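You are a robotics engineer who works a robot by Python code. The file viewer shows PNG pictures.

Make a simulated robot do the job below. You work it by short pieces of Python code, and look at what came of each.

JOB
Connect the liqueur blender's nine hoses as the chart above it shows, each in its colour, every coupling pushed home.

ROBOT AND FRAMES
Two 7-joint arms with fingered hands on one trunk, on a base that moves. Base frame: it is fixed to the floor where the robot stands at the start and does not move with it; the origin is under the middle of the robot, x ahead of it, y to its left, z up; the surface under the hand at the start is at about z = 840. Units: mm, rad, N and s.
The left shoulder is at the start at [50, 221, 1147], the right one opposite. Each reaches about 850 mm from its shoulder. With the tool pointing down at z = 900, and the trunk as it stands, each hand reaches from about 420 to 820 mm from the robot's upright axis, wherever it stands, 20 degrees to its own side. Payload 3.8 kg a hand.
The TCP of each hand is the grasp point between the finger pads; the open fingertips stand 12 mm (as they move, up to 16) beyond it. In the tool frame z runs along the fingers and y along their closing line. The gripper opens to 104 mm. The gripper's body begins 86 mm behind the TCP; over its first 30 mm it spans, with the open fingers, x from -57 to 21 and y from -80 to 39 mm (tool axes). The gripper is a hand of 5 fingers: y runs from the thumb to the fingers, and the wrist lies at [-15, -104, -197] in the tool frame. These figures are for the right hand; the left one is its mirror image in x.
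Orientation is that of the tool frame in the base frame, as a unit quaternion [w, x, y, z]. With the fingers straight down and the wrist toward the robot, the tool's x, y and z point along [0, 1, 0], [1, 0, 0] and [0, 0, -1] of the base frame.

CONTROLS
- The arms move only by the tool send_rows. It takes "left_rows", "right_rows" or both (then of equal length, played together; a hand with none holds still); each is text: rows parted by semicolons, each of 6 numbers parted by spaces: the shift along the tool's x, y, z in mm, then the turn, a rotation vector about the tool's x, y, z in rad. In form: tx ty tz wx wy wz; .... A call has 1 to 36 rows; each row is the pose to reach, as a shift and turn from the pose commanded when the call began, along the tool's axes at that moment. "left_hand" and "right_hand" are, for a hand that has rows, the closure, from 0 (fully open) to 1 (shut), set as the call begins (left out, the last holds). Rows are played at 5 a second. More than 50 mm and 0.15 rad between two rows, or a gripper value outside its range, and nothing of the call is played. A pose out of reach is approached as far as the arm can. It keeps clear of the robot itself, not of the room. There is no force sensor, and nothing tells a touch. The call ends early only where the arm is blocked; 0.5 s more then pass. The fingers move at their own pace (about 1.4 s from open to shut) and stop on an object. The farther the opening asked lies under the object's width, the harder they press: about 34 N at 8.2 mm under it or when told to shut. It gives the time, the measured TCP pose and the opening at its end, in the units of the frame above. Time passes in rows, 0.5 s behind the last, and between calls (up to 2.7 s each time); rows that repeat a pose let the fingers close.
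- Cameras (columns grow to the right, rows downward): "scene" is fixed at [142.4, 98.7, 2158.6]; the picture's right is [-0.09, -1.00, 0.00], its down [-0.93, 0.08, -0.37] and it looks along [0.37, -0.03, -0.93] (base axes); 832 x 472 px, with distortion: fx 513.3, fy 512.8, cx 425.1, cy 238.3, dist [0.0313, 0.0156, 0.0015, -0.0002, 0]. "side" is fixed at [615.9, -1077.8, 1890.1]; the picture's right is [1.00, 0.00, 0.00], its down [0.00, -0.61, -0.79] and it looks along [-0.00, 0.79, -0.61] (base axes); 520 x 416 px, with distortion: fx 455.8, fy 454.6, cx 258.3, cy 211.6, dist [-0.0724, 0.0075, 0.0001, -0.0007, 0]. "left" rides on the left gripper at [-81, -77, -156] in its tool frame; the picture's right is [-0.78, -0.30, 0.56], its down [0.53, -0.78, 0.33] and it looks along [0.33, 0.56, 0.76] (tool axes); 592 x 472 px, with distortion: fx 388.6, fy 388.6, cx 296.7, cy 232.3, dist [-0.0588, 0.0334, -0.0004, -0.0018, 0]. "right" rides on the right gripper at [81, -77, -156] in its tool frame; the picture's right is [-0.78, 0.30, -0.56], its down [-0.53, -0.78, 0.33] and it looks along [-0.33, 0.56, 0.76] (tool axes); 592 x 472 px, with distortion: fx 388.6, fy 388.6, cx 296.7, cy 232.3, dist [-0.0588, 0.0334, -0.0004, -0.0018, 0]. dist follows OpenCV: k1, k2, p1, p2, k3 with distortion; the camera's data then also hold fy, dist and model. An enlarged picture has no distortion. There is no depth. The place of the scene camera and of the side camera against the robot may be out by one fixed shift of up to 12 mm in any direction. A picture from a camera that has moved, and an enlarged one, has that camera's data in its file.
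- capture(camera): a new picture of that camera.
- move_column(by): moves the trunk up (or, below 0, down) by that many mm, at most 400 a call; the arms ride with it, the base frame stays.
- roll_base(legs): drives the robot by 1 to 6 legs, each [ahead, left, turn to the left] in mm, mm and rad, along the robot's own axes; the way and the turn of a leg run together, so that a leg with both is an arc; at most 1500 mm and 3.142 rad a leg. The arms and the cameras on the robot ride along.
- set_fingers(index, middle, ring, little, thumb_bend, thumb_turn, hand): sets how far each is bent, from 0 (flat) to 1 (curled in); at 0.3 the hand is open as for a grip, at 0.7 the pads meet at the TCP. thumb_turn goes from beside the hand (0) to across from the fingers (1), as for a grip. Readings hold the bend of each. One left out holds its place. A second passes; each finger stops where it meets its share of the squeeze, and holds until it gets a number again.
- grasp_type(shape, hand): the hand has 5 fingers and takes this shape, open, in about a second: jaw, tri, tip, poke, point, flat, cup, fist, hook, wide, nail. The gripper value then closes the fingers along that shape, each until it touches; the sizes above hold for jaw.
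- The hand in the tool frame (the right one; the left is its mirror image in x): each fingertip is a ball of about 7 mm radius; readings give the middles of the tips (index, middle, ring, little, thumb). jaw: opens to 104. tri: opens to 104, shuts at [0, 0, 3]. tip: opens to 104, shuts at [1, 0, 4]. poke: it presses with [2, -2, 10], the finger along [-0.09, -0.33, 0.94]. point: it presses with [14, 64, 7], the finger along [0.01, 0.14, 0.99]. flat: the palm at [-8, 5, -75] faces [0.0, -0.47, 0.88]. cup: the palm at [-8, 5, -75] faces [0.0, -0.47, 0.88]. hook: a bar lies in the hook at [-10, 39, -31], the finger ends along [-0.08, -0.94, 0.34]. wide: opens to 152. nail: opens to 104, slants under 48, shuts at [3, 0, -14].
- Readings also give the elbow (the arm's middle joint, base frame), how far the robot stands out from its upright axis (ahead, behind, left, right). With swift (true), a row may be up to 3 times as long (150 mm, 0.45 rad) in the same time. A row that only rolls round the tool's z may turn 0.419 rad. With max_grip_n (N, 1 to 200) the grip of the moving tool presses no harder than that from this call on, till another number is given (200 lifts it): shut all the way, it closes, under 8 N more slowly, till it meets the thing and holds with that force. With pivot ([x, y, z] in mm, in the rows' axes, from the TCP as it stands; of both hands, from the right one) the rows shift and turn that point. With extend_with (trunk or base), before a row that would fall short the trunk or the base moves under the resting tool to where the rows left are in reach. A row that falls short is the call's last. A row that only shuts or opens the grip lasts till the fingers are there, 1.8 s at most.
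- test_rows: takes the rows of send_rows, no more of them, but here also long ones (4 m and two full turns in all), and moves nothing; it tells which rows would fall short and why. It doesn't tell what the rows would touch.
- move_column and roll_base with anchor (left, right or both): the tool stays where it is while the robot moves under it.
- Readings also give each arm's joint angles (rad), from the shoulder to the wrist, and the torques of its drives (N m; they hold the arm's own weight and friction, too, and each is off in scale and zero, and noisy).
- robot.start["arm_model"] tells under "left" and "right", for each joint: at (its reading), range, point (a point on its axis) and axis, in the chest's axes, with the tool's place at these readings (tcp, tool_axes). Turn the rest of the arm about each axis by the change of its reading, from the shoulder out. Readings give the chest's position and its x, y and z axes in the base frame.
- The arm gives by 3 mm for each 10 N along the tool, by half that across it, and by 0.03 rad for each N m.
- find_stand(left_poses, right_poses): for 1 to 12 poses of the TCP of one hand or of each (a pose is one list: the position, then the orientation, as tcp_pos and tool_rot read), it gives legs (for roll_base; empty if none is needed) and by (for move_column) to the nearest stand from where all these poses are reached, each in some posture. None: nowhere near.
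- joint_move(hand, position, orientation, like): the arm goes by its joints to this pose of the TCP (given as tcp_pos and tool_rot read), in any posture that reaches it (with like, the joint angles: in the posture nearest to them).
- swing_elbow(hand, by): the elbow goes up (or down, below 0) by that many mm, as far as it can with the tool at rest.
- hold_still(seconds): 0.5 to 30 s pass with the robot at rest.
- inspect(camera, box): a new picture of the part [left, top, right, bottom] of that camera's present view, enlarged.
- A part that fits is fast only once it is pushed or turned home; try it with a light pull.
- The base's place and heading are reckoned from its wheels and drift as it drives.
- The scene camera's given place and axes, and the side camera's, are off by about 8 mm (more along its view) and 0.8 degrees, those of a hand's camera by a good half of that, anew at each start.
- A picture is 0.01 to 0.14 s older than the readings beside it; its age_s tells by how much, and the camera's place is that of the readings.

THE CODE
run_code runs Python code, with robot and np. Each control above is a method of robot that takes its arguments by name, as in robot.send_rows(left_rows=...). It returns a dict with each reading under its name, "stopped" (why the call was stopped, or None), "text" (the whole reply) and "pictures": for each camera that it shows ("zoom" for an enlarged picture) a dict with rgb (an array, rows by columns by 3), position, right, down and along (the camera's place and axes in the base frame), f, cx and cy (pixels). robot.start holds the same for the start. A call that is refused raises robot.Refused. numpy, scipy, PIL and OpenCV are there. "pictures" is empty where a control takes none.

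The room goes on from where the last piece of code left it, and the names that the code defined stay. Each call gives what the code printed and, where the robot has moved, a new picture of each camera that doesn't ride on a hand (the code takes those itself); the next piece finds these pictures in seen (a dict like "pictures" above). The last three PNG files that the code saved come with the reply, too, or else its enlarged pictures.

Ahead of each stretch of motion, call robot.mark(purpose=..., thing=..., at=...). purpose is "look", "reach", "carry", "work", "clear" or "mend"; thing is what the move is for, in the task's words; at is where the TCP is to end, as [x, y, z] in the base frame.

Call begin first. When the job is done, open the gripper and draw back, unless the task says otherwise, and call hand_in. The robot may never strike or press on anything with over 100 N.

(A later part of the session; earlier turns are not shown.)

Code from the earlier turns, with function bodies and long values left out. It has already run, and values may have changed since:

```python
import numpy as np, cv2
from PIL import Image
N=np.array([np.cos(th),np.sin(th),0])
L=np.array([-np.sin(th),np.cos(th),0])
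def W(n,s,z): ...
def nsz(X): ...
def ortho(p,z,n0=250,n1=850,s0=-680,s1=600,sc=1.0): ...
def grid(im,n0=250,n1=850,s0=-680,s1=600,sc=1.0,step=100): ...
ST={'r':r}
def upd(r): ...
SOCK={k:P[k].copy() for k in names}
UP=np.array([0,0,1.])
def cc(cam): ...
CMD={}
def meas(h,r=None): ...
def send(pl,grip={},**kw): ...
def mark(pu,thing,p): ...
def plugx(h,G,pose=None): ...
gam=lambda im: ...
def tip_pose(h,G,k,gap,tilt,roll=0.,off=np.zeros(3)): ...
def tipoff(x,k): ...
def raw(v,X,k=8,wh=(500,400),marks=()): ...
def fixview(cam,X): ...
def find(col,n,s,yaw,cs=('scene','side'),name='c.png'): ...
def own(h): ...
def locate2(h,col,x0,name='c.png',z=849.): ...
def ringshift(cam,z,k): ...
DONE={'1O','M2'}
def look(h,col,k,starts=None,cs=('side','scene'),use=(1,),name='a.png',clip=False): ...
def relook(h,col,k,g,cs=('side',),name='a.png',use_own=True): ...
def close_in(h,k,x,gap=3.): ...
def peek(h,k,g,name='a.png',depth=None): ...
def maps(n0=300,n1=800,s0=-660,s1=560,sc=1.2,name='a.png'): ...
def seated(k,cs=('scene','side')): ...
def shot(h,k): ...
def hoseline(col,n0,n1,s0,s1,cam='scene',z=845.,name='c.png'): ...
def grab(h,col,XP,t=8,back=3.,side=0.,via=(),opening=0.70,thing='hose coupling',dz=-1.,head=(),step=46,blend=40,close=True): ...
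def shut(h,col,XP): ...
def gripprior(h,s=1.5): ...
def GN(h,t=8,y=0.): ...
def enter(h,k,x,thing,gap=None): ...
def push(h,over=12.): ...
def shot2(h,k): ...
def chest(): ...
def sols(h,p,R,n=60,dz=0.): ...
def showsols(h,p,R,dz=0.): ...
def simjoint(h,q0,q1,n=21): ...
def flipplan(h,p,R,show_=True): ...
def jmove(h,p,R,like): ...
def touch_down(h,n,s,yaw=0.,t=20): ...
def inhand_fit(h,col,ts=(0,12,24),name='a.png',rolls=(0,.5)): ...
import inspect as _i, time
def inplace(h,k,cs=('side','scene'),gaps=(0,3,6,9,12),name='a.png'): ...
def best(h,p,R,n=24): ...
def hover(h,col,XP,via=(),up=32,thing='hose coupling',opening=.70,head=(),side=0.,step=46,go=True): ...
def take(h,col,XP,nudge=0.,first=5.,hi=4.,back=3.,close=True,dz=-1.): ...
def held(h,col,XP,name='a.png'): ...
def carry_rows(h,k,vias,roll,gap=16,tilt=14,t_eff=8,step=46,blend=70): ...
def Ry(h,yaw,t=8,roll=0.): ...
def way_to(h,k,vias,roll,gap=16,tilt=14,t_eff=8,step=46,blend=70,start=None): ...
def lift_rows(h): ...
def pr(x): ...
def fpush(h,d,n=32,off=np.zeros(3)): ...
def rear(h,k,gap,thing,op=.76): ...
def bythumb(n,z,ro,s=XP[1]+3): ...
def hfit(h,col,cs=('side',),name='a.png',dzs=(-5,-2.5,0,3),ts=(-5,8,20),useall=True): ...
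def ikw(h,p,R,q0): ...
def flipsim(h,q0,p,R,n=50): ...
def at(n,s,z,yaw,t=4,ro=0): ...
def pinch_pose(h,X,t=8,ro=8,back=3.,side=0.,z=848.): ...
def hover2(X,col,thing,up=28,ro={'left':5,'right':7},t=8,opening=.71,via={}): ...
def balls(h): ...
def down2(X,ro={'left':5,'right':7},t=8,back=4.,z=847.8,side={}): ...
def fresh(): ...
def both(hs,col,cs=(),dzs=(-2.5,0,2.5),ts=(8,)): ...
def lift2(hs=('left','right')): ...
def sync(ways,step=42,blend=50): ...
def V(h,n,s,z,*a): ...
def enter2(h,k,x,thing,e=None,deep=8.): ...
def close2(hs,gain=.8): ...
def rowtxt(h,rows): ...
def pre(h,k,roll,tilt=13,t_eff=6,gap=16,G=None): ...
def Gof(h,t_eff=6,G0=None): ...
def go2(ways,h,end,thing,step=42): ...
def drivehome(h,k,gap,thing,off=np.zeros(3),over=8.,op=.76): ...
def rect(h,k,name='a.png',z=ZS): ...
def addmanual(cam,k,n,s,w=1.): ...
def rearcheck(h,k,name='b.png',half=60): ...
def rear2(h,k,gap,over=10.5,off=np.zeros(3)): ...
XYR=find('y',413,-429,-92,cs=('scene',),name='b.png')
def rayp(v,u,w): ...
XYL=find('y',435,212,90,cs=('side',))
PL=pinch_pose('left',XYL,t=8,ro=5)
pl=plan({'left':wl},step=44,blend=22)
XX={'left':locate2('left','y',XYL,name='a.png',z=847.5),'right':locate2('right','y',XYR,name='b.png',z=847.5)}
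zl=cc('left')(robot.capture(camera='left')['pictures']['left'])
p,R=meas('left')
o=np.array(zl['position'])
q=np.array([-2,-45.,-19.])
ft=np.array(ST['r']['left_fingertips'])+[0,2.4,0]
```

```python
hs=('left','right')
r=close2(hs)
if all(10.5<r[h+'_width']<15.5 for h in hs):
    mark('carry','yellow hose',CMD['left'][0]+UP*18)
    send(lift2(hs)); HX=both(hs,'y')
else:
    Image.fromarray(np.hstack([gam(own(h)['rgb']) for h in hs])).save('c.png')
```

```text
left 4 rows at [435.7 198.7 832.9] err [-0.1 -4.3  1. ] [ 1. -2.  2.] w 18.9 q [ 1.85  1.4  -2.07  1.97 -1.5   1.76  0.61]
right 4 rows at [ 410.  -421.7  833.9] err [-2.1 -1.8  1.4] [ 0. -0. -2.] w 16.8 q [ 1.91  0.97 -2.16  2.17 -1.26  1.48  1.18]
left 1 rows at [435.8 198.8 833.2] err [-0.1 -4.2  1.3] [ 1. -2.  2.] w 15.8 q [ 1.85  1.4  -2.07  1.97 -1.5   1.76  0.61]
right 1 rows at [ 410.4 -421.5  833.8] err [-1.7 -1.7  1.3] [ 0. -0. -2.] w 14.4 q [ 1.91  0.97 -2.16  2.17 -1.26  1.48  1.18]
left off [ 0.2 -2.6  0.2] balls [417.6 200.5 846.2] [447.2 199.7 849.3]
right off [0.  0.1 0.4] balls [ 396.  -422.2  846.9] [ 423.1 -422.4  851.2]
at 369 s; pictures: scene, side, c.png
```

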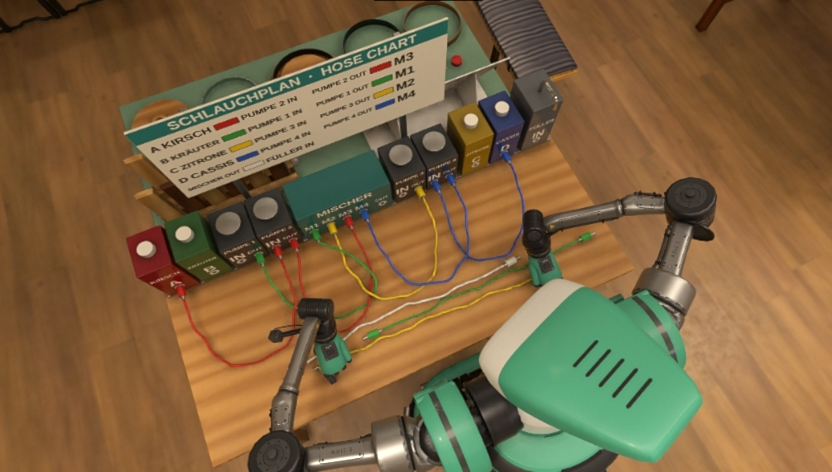

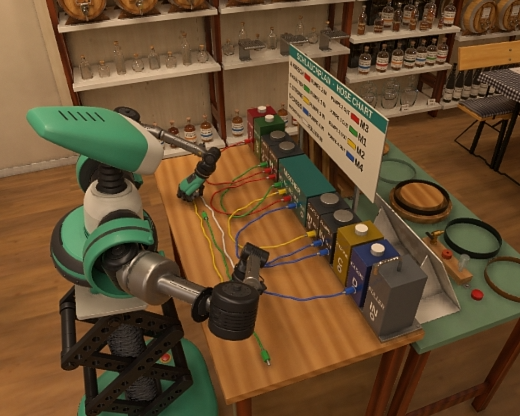

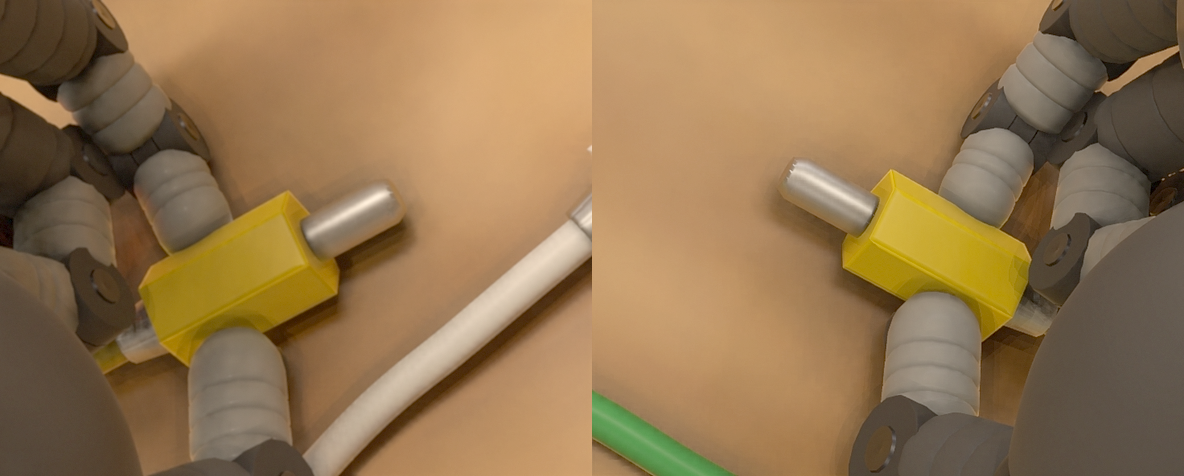

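```python
mark('carry','yellow hose',CMD['left'][0]+UP*18)
pl=lift2(hs); pl['left']=[(p_-L*2.5,R_) for p_,R_ in pl['left']]
send(pl); HX=both(hs,'y')
```

```text
left 4 rows at [436.3 189.9 848.6] err [ 0.5 -1.7 -1.3] [ 1. -2.  2.] w 14.2 q [ 1.87  1.4  -2.05  2.   -1.48  1.78  0.64]
right 4 rows at [ 410.7 -413.6  851.1] err [-1.4 -2.8  0.6] [ 2. -3.  2.] w 13.0 q [ 1.97  0.95 -2.17  2.19 -1.21  1.48  1.19]
left balls [419.  191.1 861. ] [446.7 189.4 864.8]
[49.7] n 434.6 s 194.7 z 861.7 yaw 88.6 pit 4.3 roll 8 [ -6.6   0.4 -12.5] [-1.   -0.02  0.07]
[45.6] n 434.6 s 194.6 z 861.7 yaw 88.6 pit 4.4 roll 7 [ -6.6   0.4 -12.4] [-1.   -0.02  0.07]
[45.5] n 434.6 s 194.6 z 861.5 yaw 88.6 pit 4.3 roll 7 [ -6.5   0.5 -12.3] [-1.   -0.02  0.07]
right balls [ 395.7 -414.4  863.8] [ 424.4 -413.1  868.5]
[50.3] n 407.9 s -417.3 z 861.7 yaw -88.5 pit 3.7 roll 46 [  5.3   1.3 -10.2] [ 0.99 -0.07  0.08]
[49.9] n 408.0 s -417.3 z 861.7 yaw -88.4 pit 3.9 roll 46 [  5.3   1.3 -10.2] [ 0.99 -0.07  0.08]
[48.7] n 408.0 s -417.4 z 861.9 yaw -88.4 pit 3.9 roll -13 [  5.4   1.2 -10.4] [ 0.99 -0.07  0.08]
at 370 s; pictures: scene, side, c.png
```

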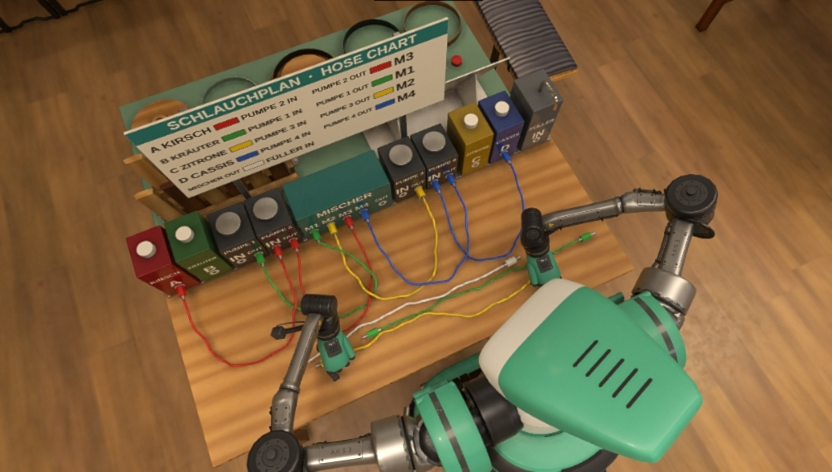

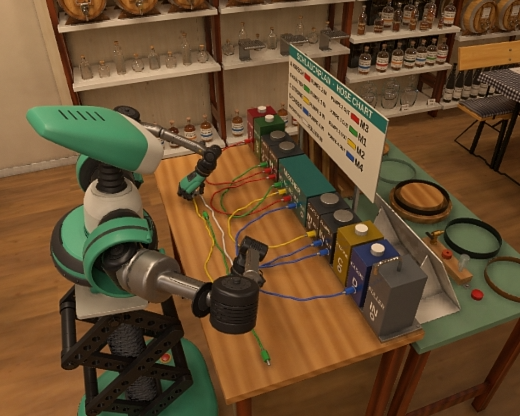

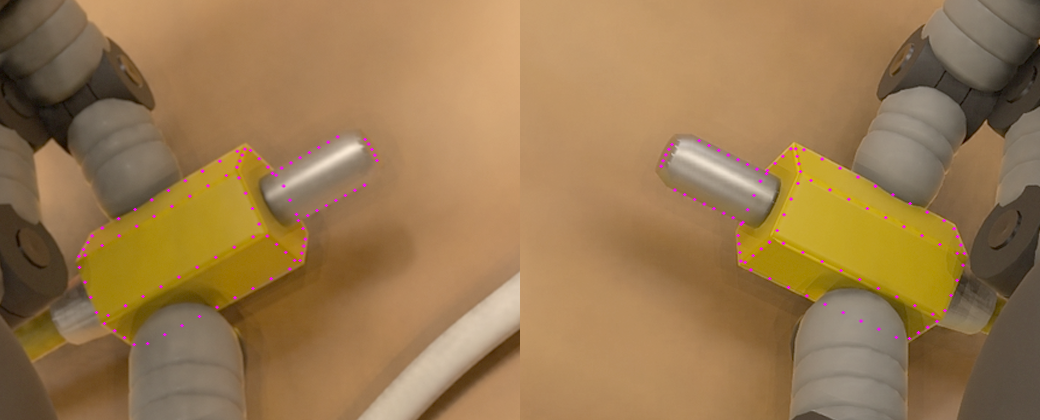

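```python
p,R,e=pre('left','3I',24,tilt=13,G=Gof('left',5))
ways={'left':[V('left',455,168,925,88,8,6),V('left',560,60,955,66,9,9),V('left',650,-85,935,26,11,17),(p-N*34+UP*10,R),(p,R)],
      'right':[V('right',432,-425,925,-90,8,7),V('right',520,-525,955,-80,8,7),V('right',565,-610,930,-66,9,7),V('right',570,-615,900,-60,10,7),V('right',575,-605,892,-58,10,7)]}
for a,b in zip(ways['left'],ways['right']): print(round(np.linalg.norm(a[0]-b[0])))
ok=go2(ways,'left',e,'yellow hose to PUMPE 3 IN')
if ok:
    x,g,vs=look('left','y','3I',starts=[plugx('left',Gof('left',t)) for t in(-5,5,14)],use=(1,2)); rect('left','3I','b.png')
```

```text
593
586
532
466
464
left 19 rows at [ 716.4 -166.   868.1] err [ 0.8 -2.8 -1.7] [-1.  2.  2.] w 11.2 q [ 1.84  0.29 -1.97  1.41 -1.76  1.32 -0.33]
right 19 rows at [ 574.8 -607.9  891.6] err [-0.2 -2.9 -0.4] [3. 3. 2.] w 11.0 q [ 2.04  1.05 -2.15  1.68 -1.58  1.79  0.08]
rings [array([-0.3, -1. ]), array([-0.1, -0. ]), array([-0.1,  0. ])]
85.5 n 720.1 s -160.1 z 883.1 yaw 7.5 pit 24.3 roll -66 [42.7 25.2 17.5] tip [-16.3   0.    5.9]
in hand [ -8.2  -0.2 -14.3] [-0.99  0.02 -0.14]
-156.51777456383238 763.5252278619395
at 374 s; pictures: scene, side, a.png, b.png
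```

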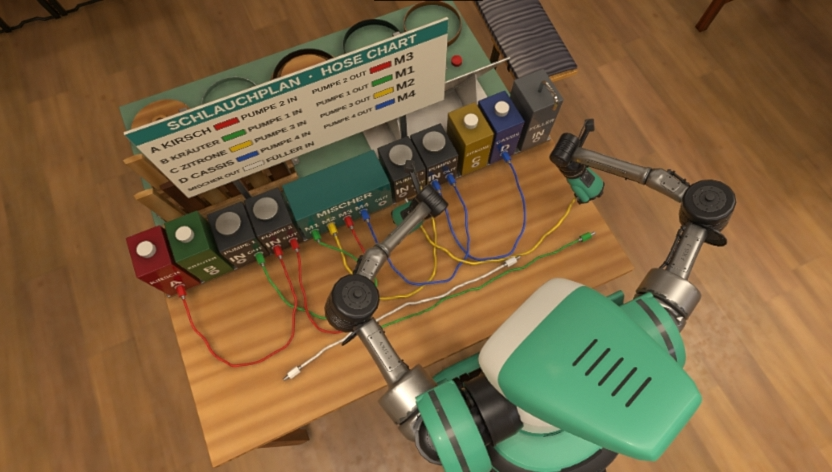

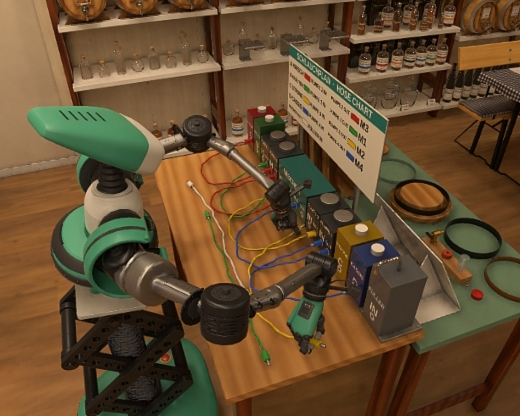

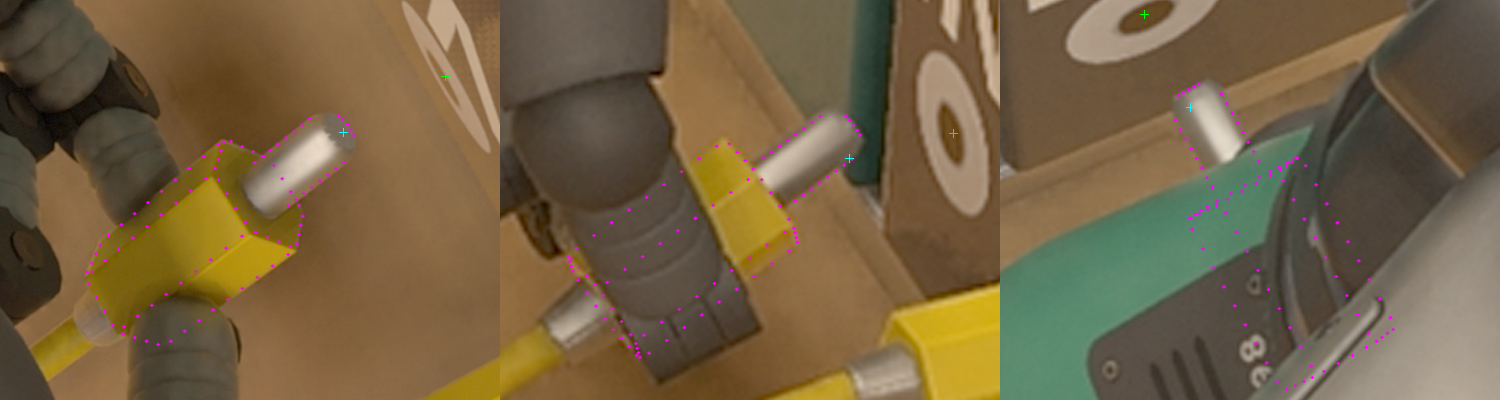

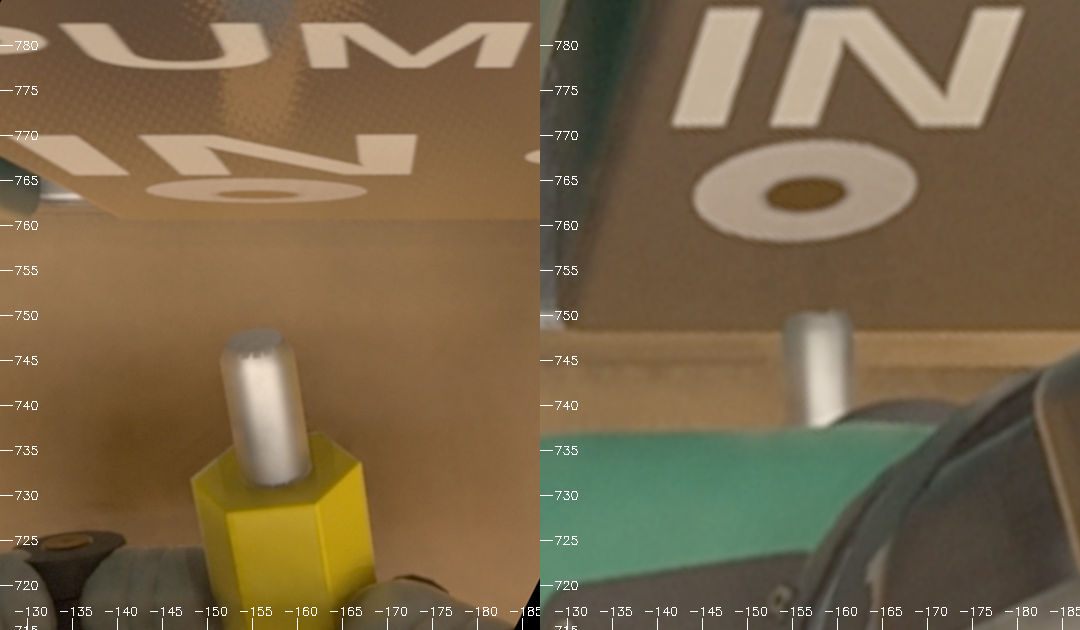

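```python
r=enter2('left','3I',x,'yellow hose into PUMPE 3 IN',deep=7.5)
x,g=inplace('left','3I',gaps=(6,9,12,15))
X=W(490,-350,848)
Image.fromarray(np.hstack([raw(fixview(c,X),X,k=4,wh=(600,450)) for c in('scene','side')])).save('b.png')
```

```text
left 6 rows at [ 736.9 -163.6  876.4] err [ 0.6 -4.2 -0.6] [1. 0. 5.] w 9.8 q [ 1.83  0.26 -1.95  1.32 -1.74  1.32 -0.4 ]
[[-3.1, 10.7, -14.3], [8.0, -2.9, -53.9], [24.9, -5.9, -60.7], [36.7, -7.5, -67.0], [-3.1, -12.8, -16.1]] [16.26, 1.12, 6.69, 0.28, -0.79, -0.04, 0.21]
3I gap 15.0 n 733.9 s -157.1 z 889.8 yaw 3.7 pit 6.5 roll 2 [32.8]
3I gap 15.0 n 733.9 s -157.1 z 889.7 yaw 4.5 pit 6.5 roll 2 [31.3]
3I gap 16.1 n 732.8 s -157.0 z 889.3 yaw 3.3 pit 0.1 roll -10 [25.3]
in hand [ -1.5   0.3 -15.1] [-0.98  0.1   0.16]
at 376 s; pictures: scene, side, a.png, b.png
```

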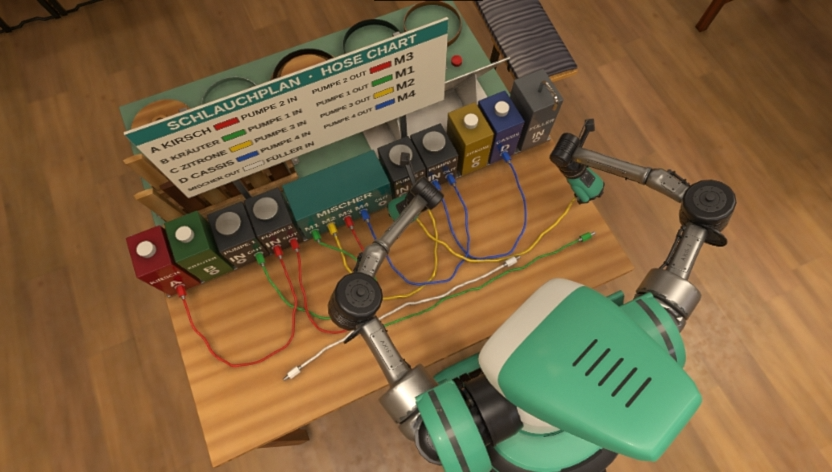

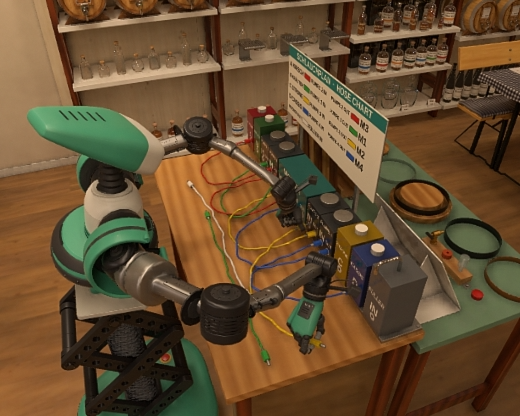

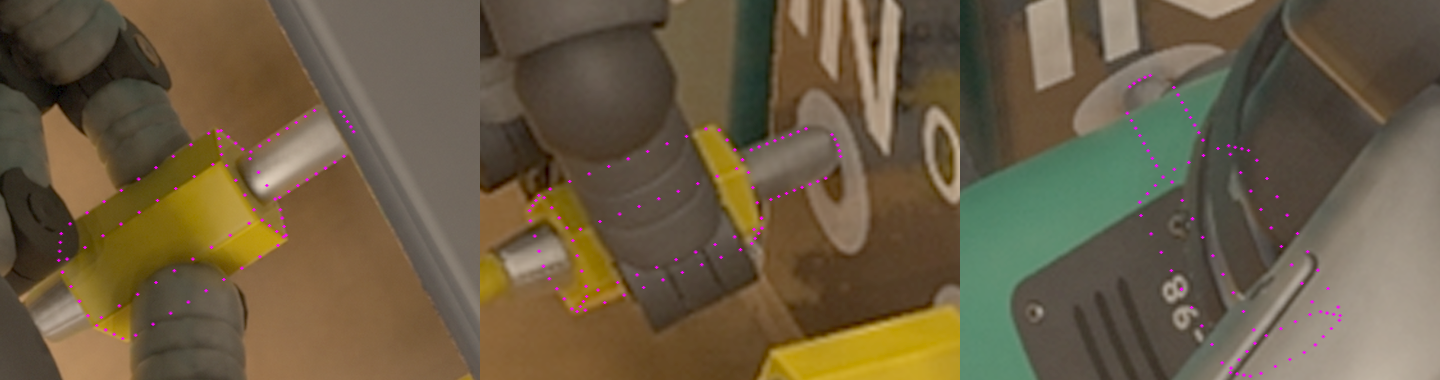

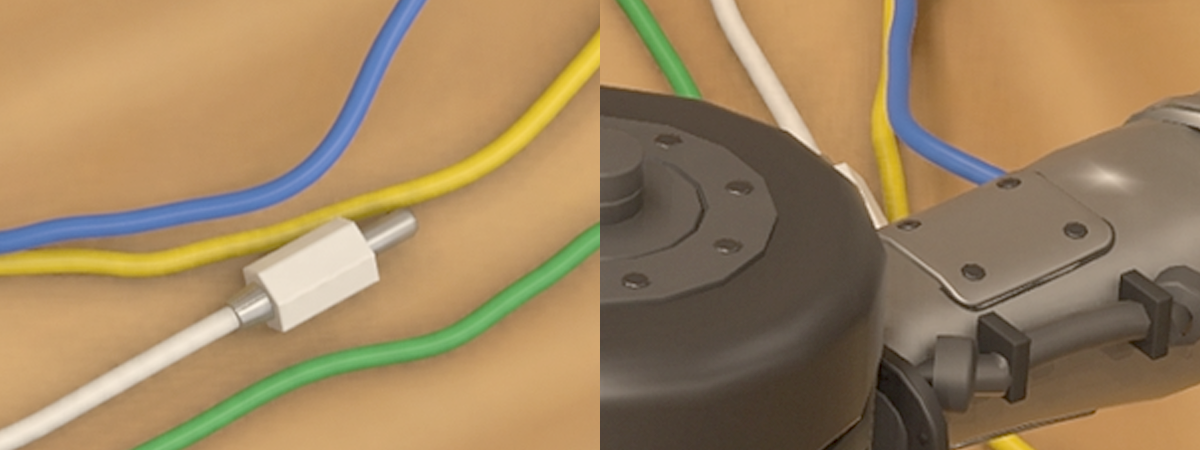

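```python
x2,g2,vs=look('left','y','3I',starts=[x,x+[0,0,-1,0,.05,0],x+[0,1,0,0,-.05,0]],use=(1,))
X=SOCK['3I']
Image.fromarray(np.hstack([raw(v,X,k=18,wh=(600,560),marks=[(X,(0,255,0))]) for v in vs[1:]]+[raw(vs[0],X-N*8,k=14,wh=(600,560),marks=[(X,(0,255,0))])])).save('b.png')
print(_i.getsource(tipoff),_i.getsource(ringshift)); print(balls('left'))
```

```text
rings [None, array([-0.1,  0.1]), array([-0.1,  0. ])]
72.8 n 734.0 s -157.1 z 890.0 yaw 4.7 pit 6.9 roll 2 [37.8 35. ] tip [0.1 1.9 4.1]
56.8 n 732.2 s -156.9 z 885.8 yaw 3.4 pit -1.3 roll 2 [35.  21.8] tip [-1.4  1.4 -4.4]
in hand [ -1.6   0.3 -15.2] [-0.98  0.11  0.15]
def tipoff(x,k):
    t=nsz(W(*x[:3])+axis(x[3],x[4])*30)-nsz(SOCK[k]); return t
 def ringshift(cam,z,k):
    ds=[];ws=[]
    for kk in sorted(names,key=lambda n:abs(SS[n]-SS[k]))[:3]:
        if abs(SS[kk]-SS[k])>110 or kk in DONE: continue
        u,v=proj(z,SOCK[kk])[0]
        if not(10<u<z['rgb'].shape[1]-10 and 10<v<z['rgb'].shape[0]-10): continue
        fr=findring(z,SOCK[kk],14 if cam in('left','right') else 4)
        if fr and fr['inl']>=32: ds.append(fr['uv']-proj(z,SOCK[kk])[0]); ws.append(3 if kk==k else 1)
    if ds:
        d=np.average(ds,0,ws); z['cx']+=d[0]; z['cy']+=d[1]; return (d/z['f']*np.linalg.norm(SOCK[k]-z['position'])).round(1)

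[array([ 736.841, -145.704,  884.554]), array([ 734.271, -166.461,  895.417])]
at 376 s; pictures: a.png, b.png
```

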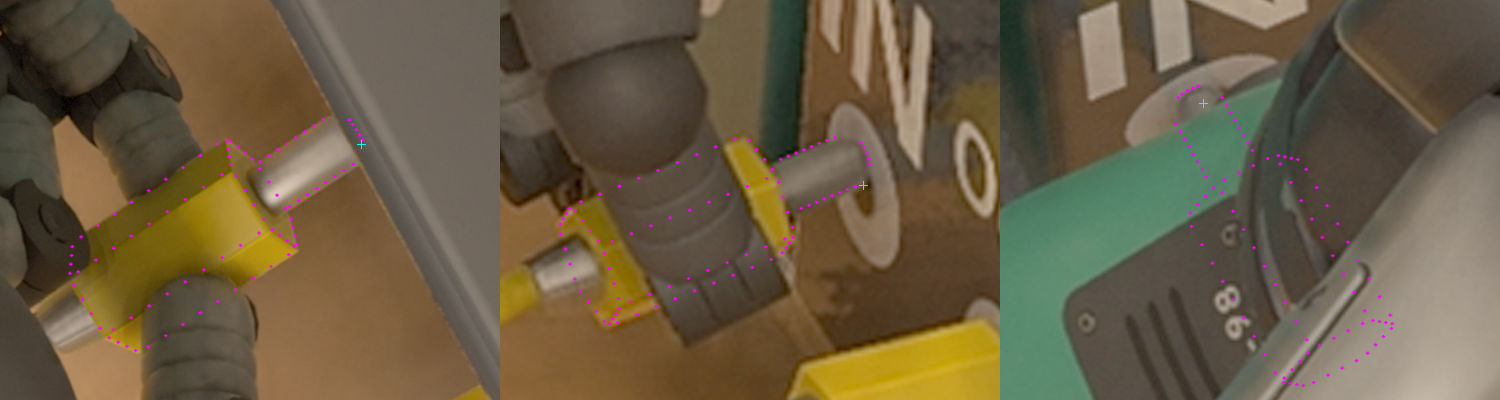

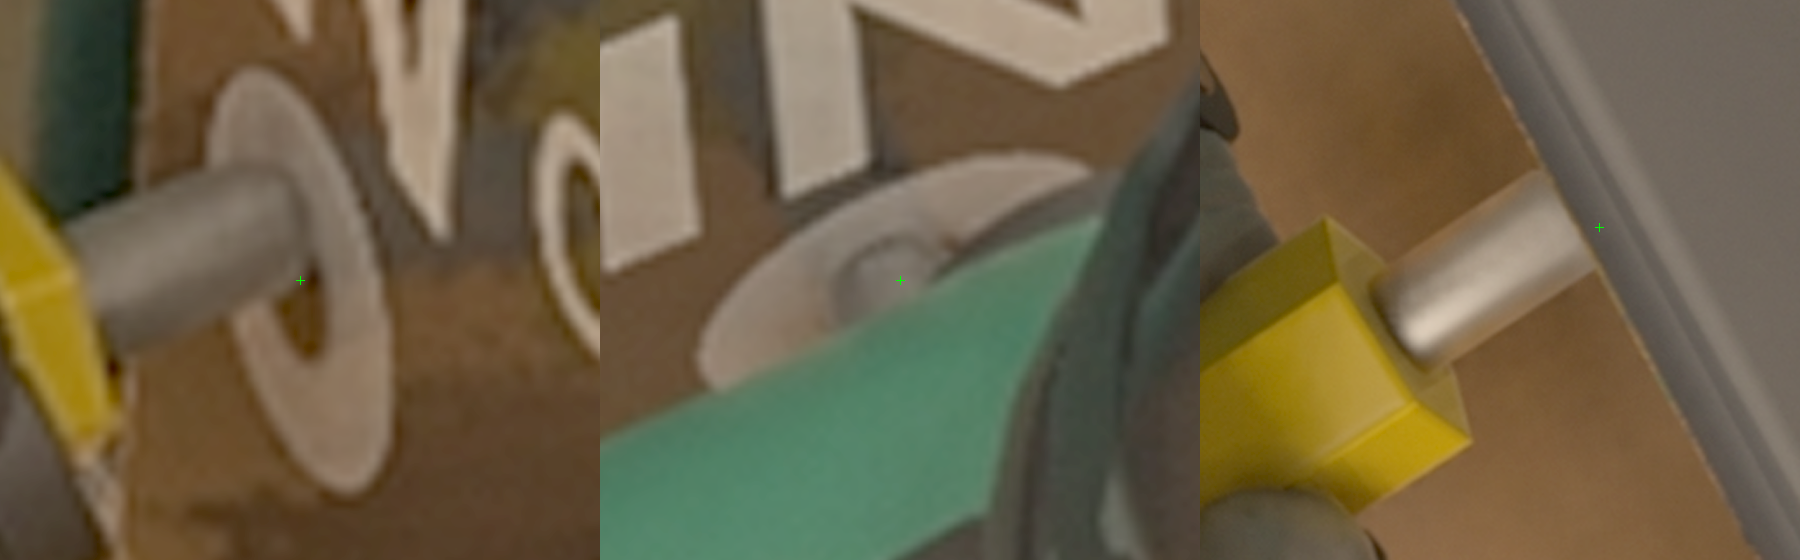

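```python
pb,Ra=CMD['left']; p1=pb-N*4.0-UP*5.5-L*2.5
mark('mend','yellow hose into PUMPE 3 IN',p1)
send({'left':[(pb-N*3.5-UP*1.5-L*1,Ra),(p1,Ra)]})
x,g,vs=look('left','y','3I',starts=[plugx('left',dict(g2,a=GN('left',t)['a'],e=GN('left',t)['e'])) for t in(-10,0,9)],use=(1,2)); rect('left','3I','b.png')
```

```text
left 2 rows at [ 731.9 -164.6  870.4] err [-0.4 -2.7 -1.1] [ 3. -1.  3.] w 9.7 q [ 1.83  0.26 -1.96  1.33 -1.75  1.32 -0.38]
rings [None, array([-0.1, -0.2]), array([-0.1,  0. ])]
83.6 n 731.0 s -158.4 z 884.3 yaw 4.8 pit 8.0 roll -56 [40.7 32.4 10.5] tip [-3.   0.6 -1. ]
in hand [ -3.5   0.1 -14.8] [-0.99  0.11  0.13]
-156.51777456383238 763.5252278619395
at 377 s; pictures: scene, side, a.png, b.png
```

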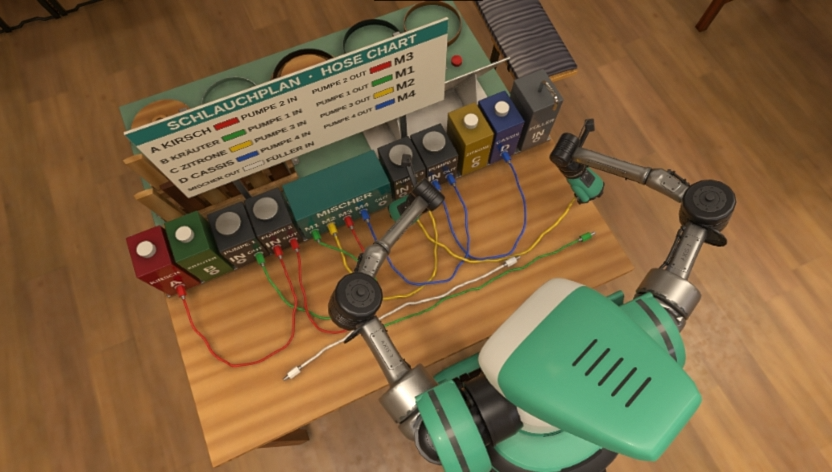

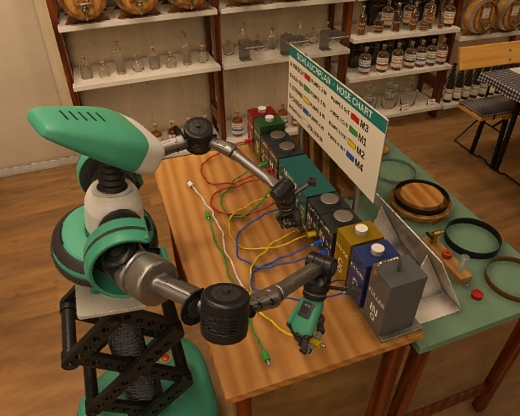

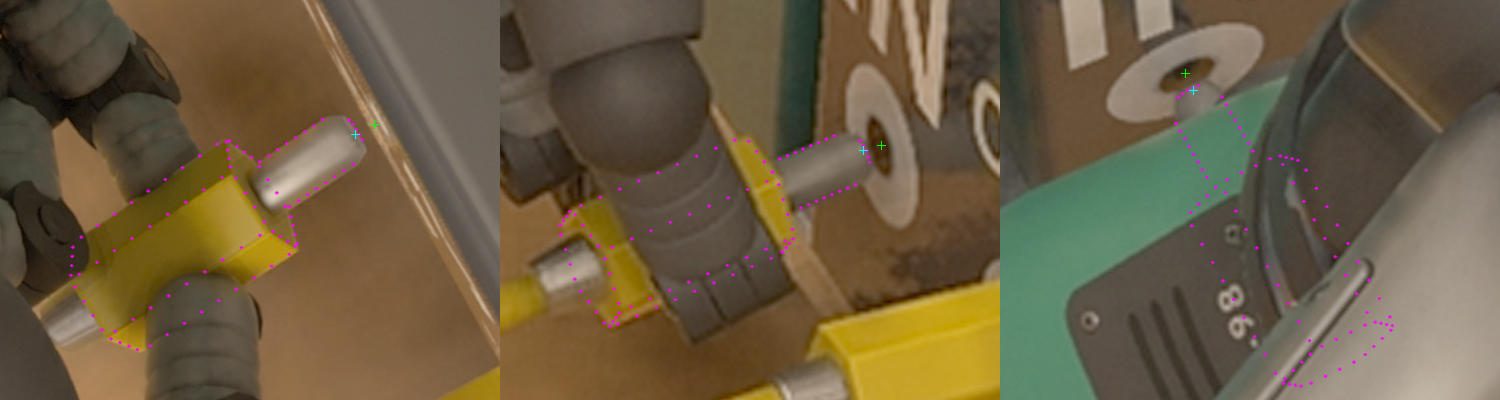

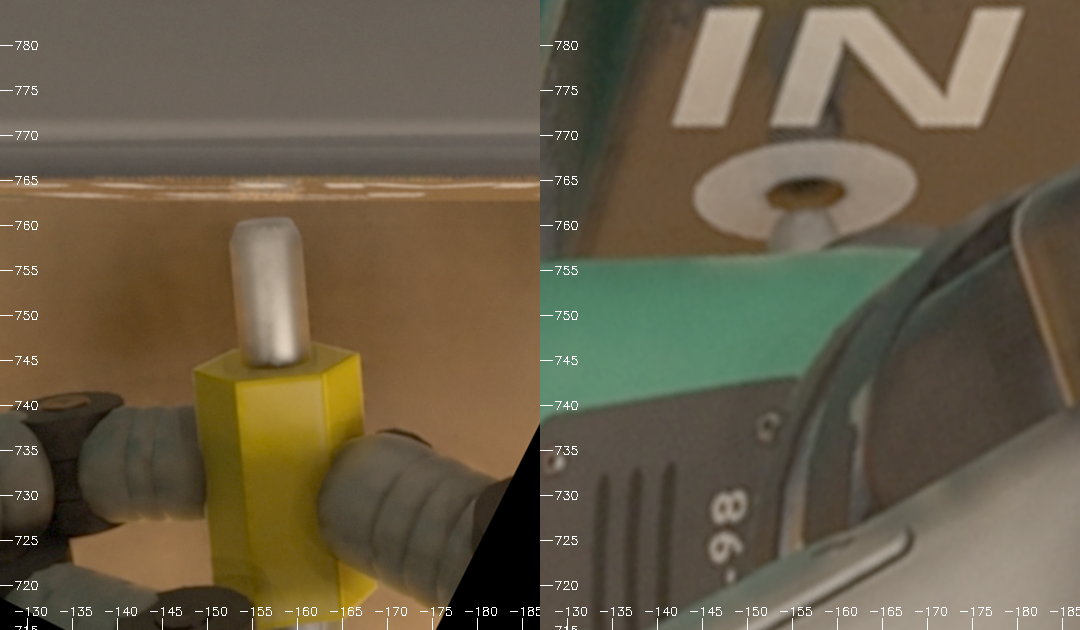

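```python
r=enter2('left','3I',x,'yellow hose into PUMPE 3 IN',e=(-3,0,-.3),deep=7.5)
x,g=inplace('left','3I',gaps=(6,9,12,15))
```

```text
left 4 rows at [ 741.9 -163.3  875.6] err [-0.5 -4.  -0.7] [-0.  3. -0.] w 9.6 q [ 1.82  0.25 -1.95  1.28 -1.74  1.32 -0.42]
[[-3.1, 10.7, -14.3], [8.0, -2.9, -53.9], [24.9, -5.9, -60.7], [36.7, -7.5, -67.0], [-3.2, -11.8, -14.0]] [17.2, 1.47, 6.28, -0.77, -0.89, 0.0, 0.28]
3I gap 6.7 n 742.2 s -156.4 z 889.5 yaw 1.0 pit -5.0 roll 4 [35.6]
3I gap 6.7 n 742.2 s -156.4 z 889.5 yaw 1.0 pit -5.0 roll 4 [35.4]
3I gap 10.1 n 738.8 s -156.3 z 889.0 yaw 0.8 pit 2.0 roll 4 [27.8]
in hand [ -4.6   0.8 -14.8] [-0.92  0.14  0.35]
at 378 s; pictures: scene, side, a.png
```

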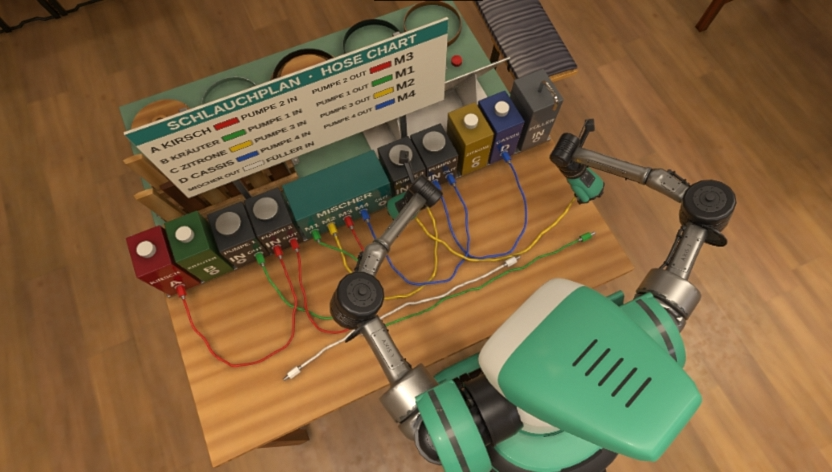

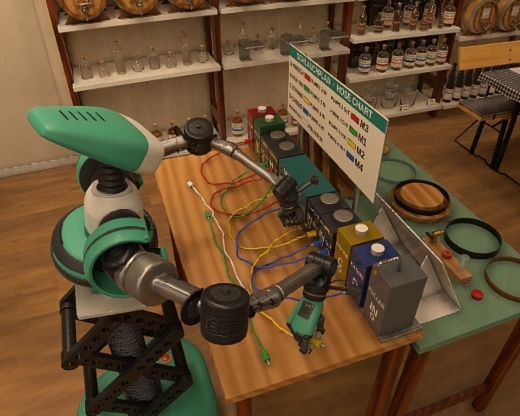

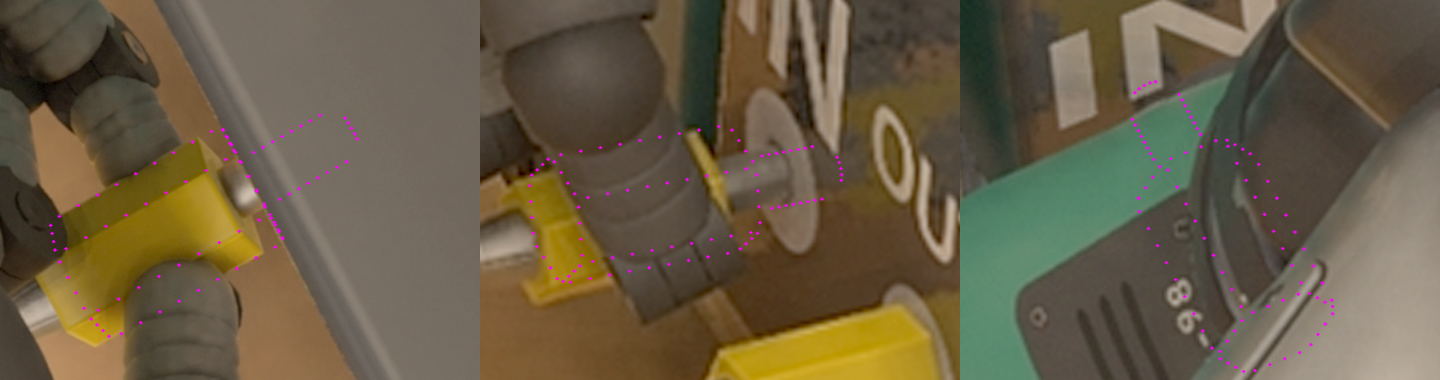

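```python
x,g=drivehome('left','3I',11.5,'yellow hose into PUMPE 3 IN',over=5.5,op=.78)
rearcheck('left','3I')
```

```text
left 5 rows at [ 751.3 -163.1  874.5] err [-8.1 -3.8 -1.8] [1. 5. 8.] w 7.5 q [ 1.8   0.22 -1.94  1.2  -1.73  1.32 -0.46]
[[-3.4, 10.1, -14.2], [7.9, -2.4, -58.2], [25.2, -4.7, -65.4], [37.7, -5.2, -69.7], [-0.1, -9.8, -16.1]] [23.74, 4.07, 7.55, -6.2, -3.97, -1.99, 0.72]
advance 9.4
left 5 rows at [ 723.5 -163.1  875.8] err [-0.5 -2.8 -1.3] [ 2. -0.  5.] w 23.8 q [ 1.84  0.29 -1.95  1.38 -1.76  1.33 -0.36]
3I gap 6.4 n 742.5 s -156.5 z 889.1 yaw 0.7 pit -1.0 roll -41 [28.]
3I gap 6.1 n 742.8 s -156.5 z 889.0 yaw 0.7 pit 0.9 roll -41 [27.8]
3I gap 6.4 n 742.5 s -156.3 z 889.3 yaw 0.9 pit 0.1 roll -13 [27.1]
in hand [-22.4   2.4  -8.7] [-0.95  0.11  0.3 ]
at 381 s; pictures: scene, side, a.png, b.png
```

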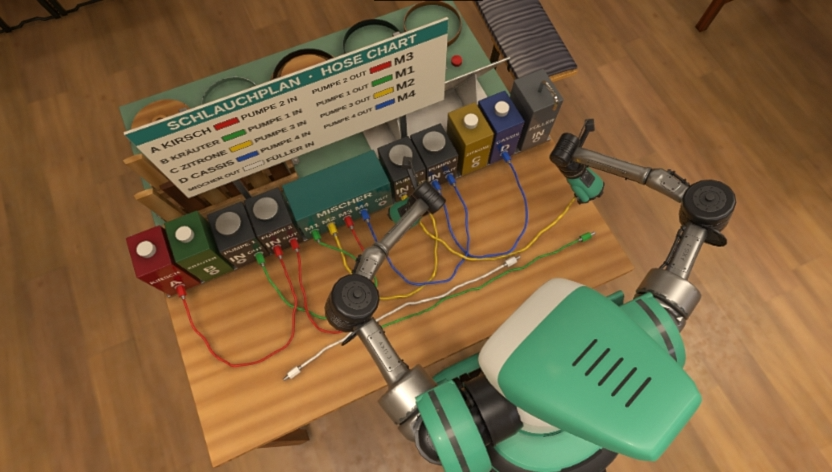

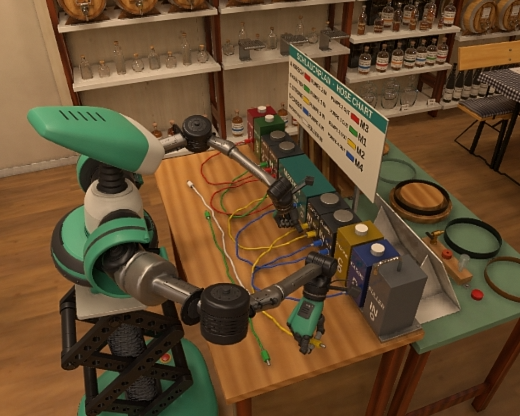

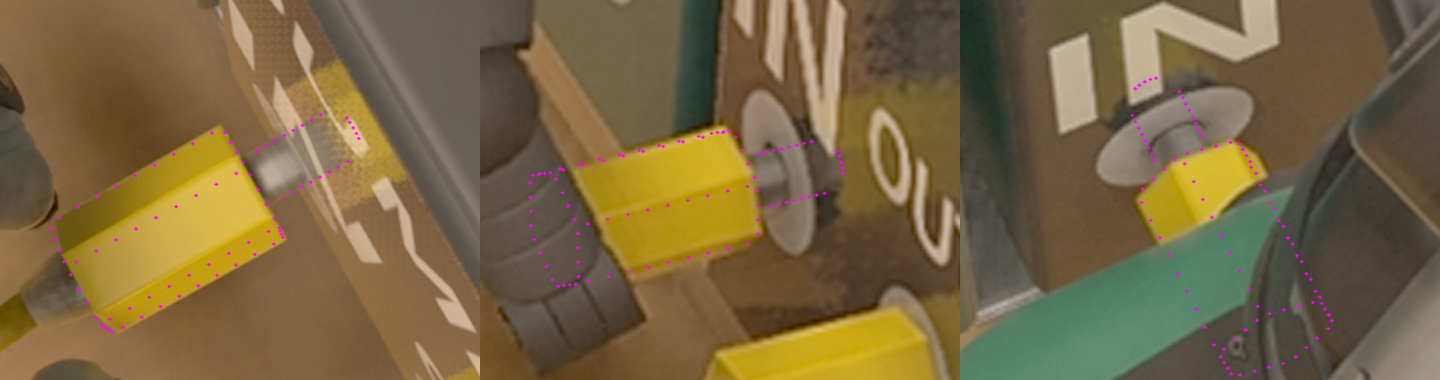

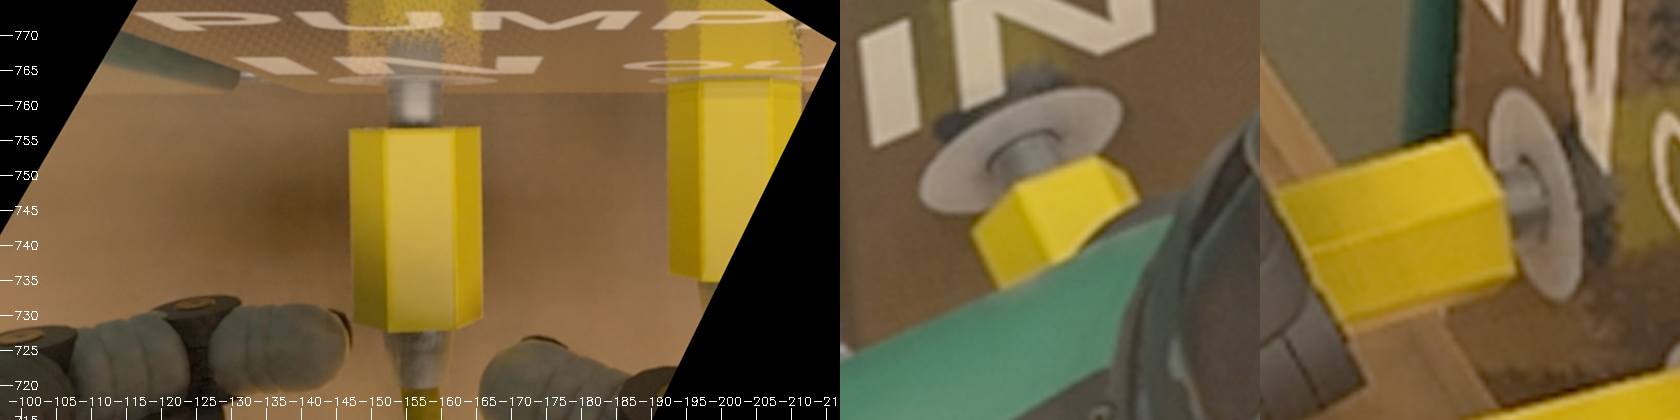

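```python
print(np.round(balls('left'),1))
mark('work','yellow hose into PUMPE 3 IN',CMD['left'][0]+N*9)
r=rear2('left','3I',4.1,over=10.5,off=-N*1.2)
print(np.round(balls('left'),1))
rearcheck('left','3I')
```

```text
[[ 723.2 -137.7  880.1]
 [ 718.6 -172.5  896.6]]
left 5 rows at [ 730.9 -162.9  877.1] err [-7.7 -2.6  0. ] [1. 2. 4.] w 7.2 q [ 1.83  0.27 -1.95  1.32 -1.74  1.33 -0.4 ]
[[-3.7, 8.9, -15.5], [9.0, -3.9, -53.3], [25.3, -6.6, -59.6], [36.5, -7.9, -66.1], [-2.9, -10.2, -16.4]] [21.47, 1.95, 8.24, -4.94, -3.45, -2.07, 0.66]
[[ 730.9 -146.2  887.2]
 [ 728.2 -163.3  895.3]]
at 382 s; pictures: scene, side, b.png
```

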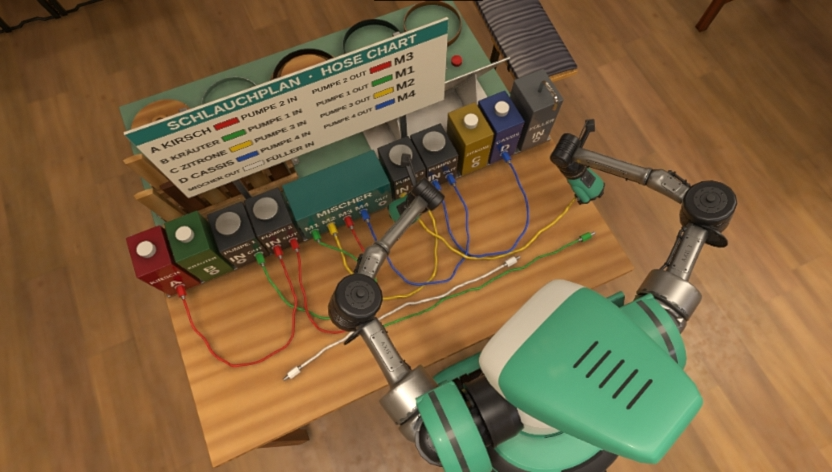

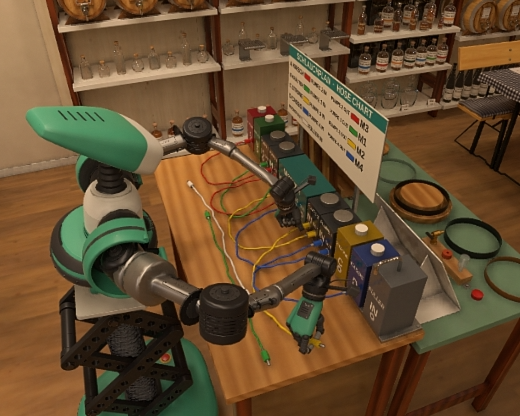

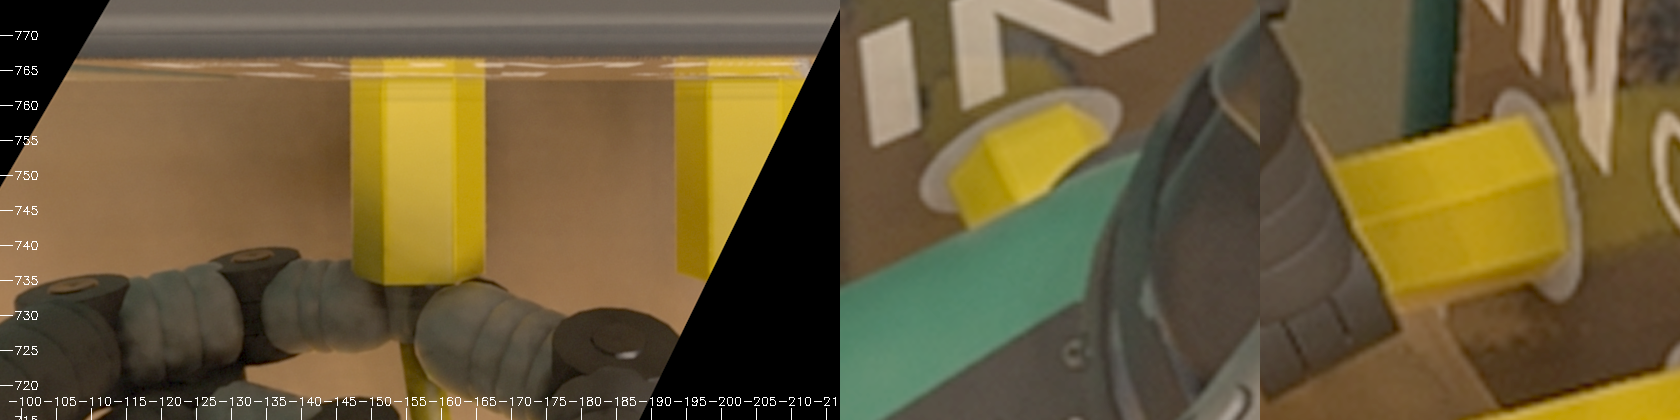

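```python
DONE.add('3I')
XWL=find('w',447,284,103,name='a.png')
HX['right']=hfit('right','y',cs=('side',),name='b.png',dzs=(-2.5,0,2.5),ts=(-5,8))
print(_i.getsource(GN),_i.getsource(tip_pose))
```

```text
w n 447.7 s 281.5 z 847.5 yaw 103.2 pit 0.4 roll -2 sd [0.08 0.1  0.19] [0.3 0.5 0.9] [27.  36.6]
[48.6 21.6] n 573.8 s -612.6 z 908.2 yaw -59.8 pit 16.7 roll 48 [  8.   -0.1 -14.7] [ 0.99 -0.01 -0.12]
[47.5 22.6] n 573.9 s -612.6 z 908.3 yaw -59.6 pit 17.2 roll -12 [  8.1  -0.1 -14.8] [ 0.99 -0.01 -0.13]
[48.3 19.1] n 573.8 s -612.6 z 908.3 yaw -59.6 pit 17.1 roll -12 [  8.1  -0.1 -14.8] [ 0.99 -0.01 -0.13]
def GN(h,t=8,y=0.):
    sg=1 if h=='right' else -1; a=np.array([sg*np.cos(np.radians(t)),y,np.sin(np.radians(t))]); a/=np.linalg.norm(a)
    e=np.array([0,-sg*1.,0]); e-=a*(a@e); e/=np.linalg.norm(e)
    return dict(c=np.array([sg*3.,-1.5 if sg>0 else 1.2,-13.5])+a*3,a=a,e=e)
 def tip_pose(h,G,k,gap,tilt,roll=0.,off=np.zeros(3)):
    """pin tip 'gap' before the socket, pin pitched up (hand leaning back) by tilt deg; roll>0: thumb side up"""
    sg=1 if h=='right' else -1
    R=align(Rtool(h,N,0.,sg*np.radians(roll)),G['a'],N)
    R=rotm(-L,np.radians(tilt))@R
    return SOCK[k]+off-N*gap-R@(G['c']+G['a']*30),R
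at 382 s; pictures: a.png, b.png
```

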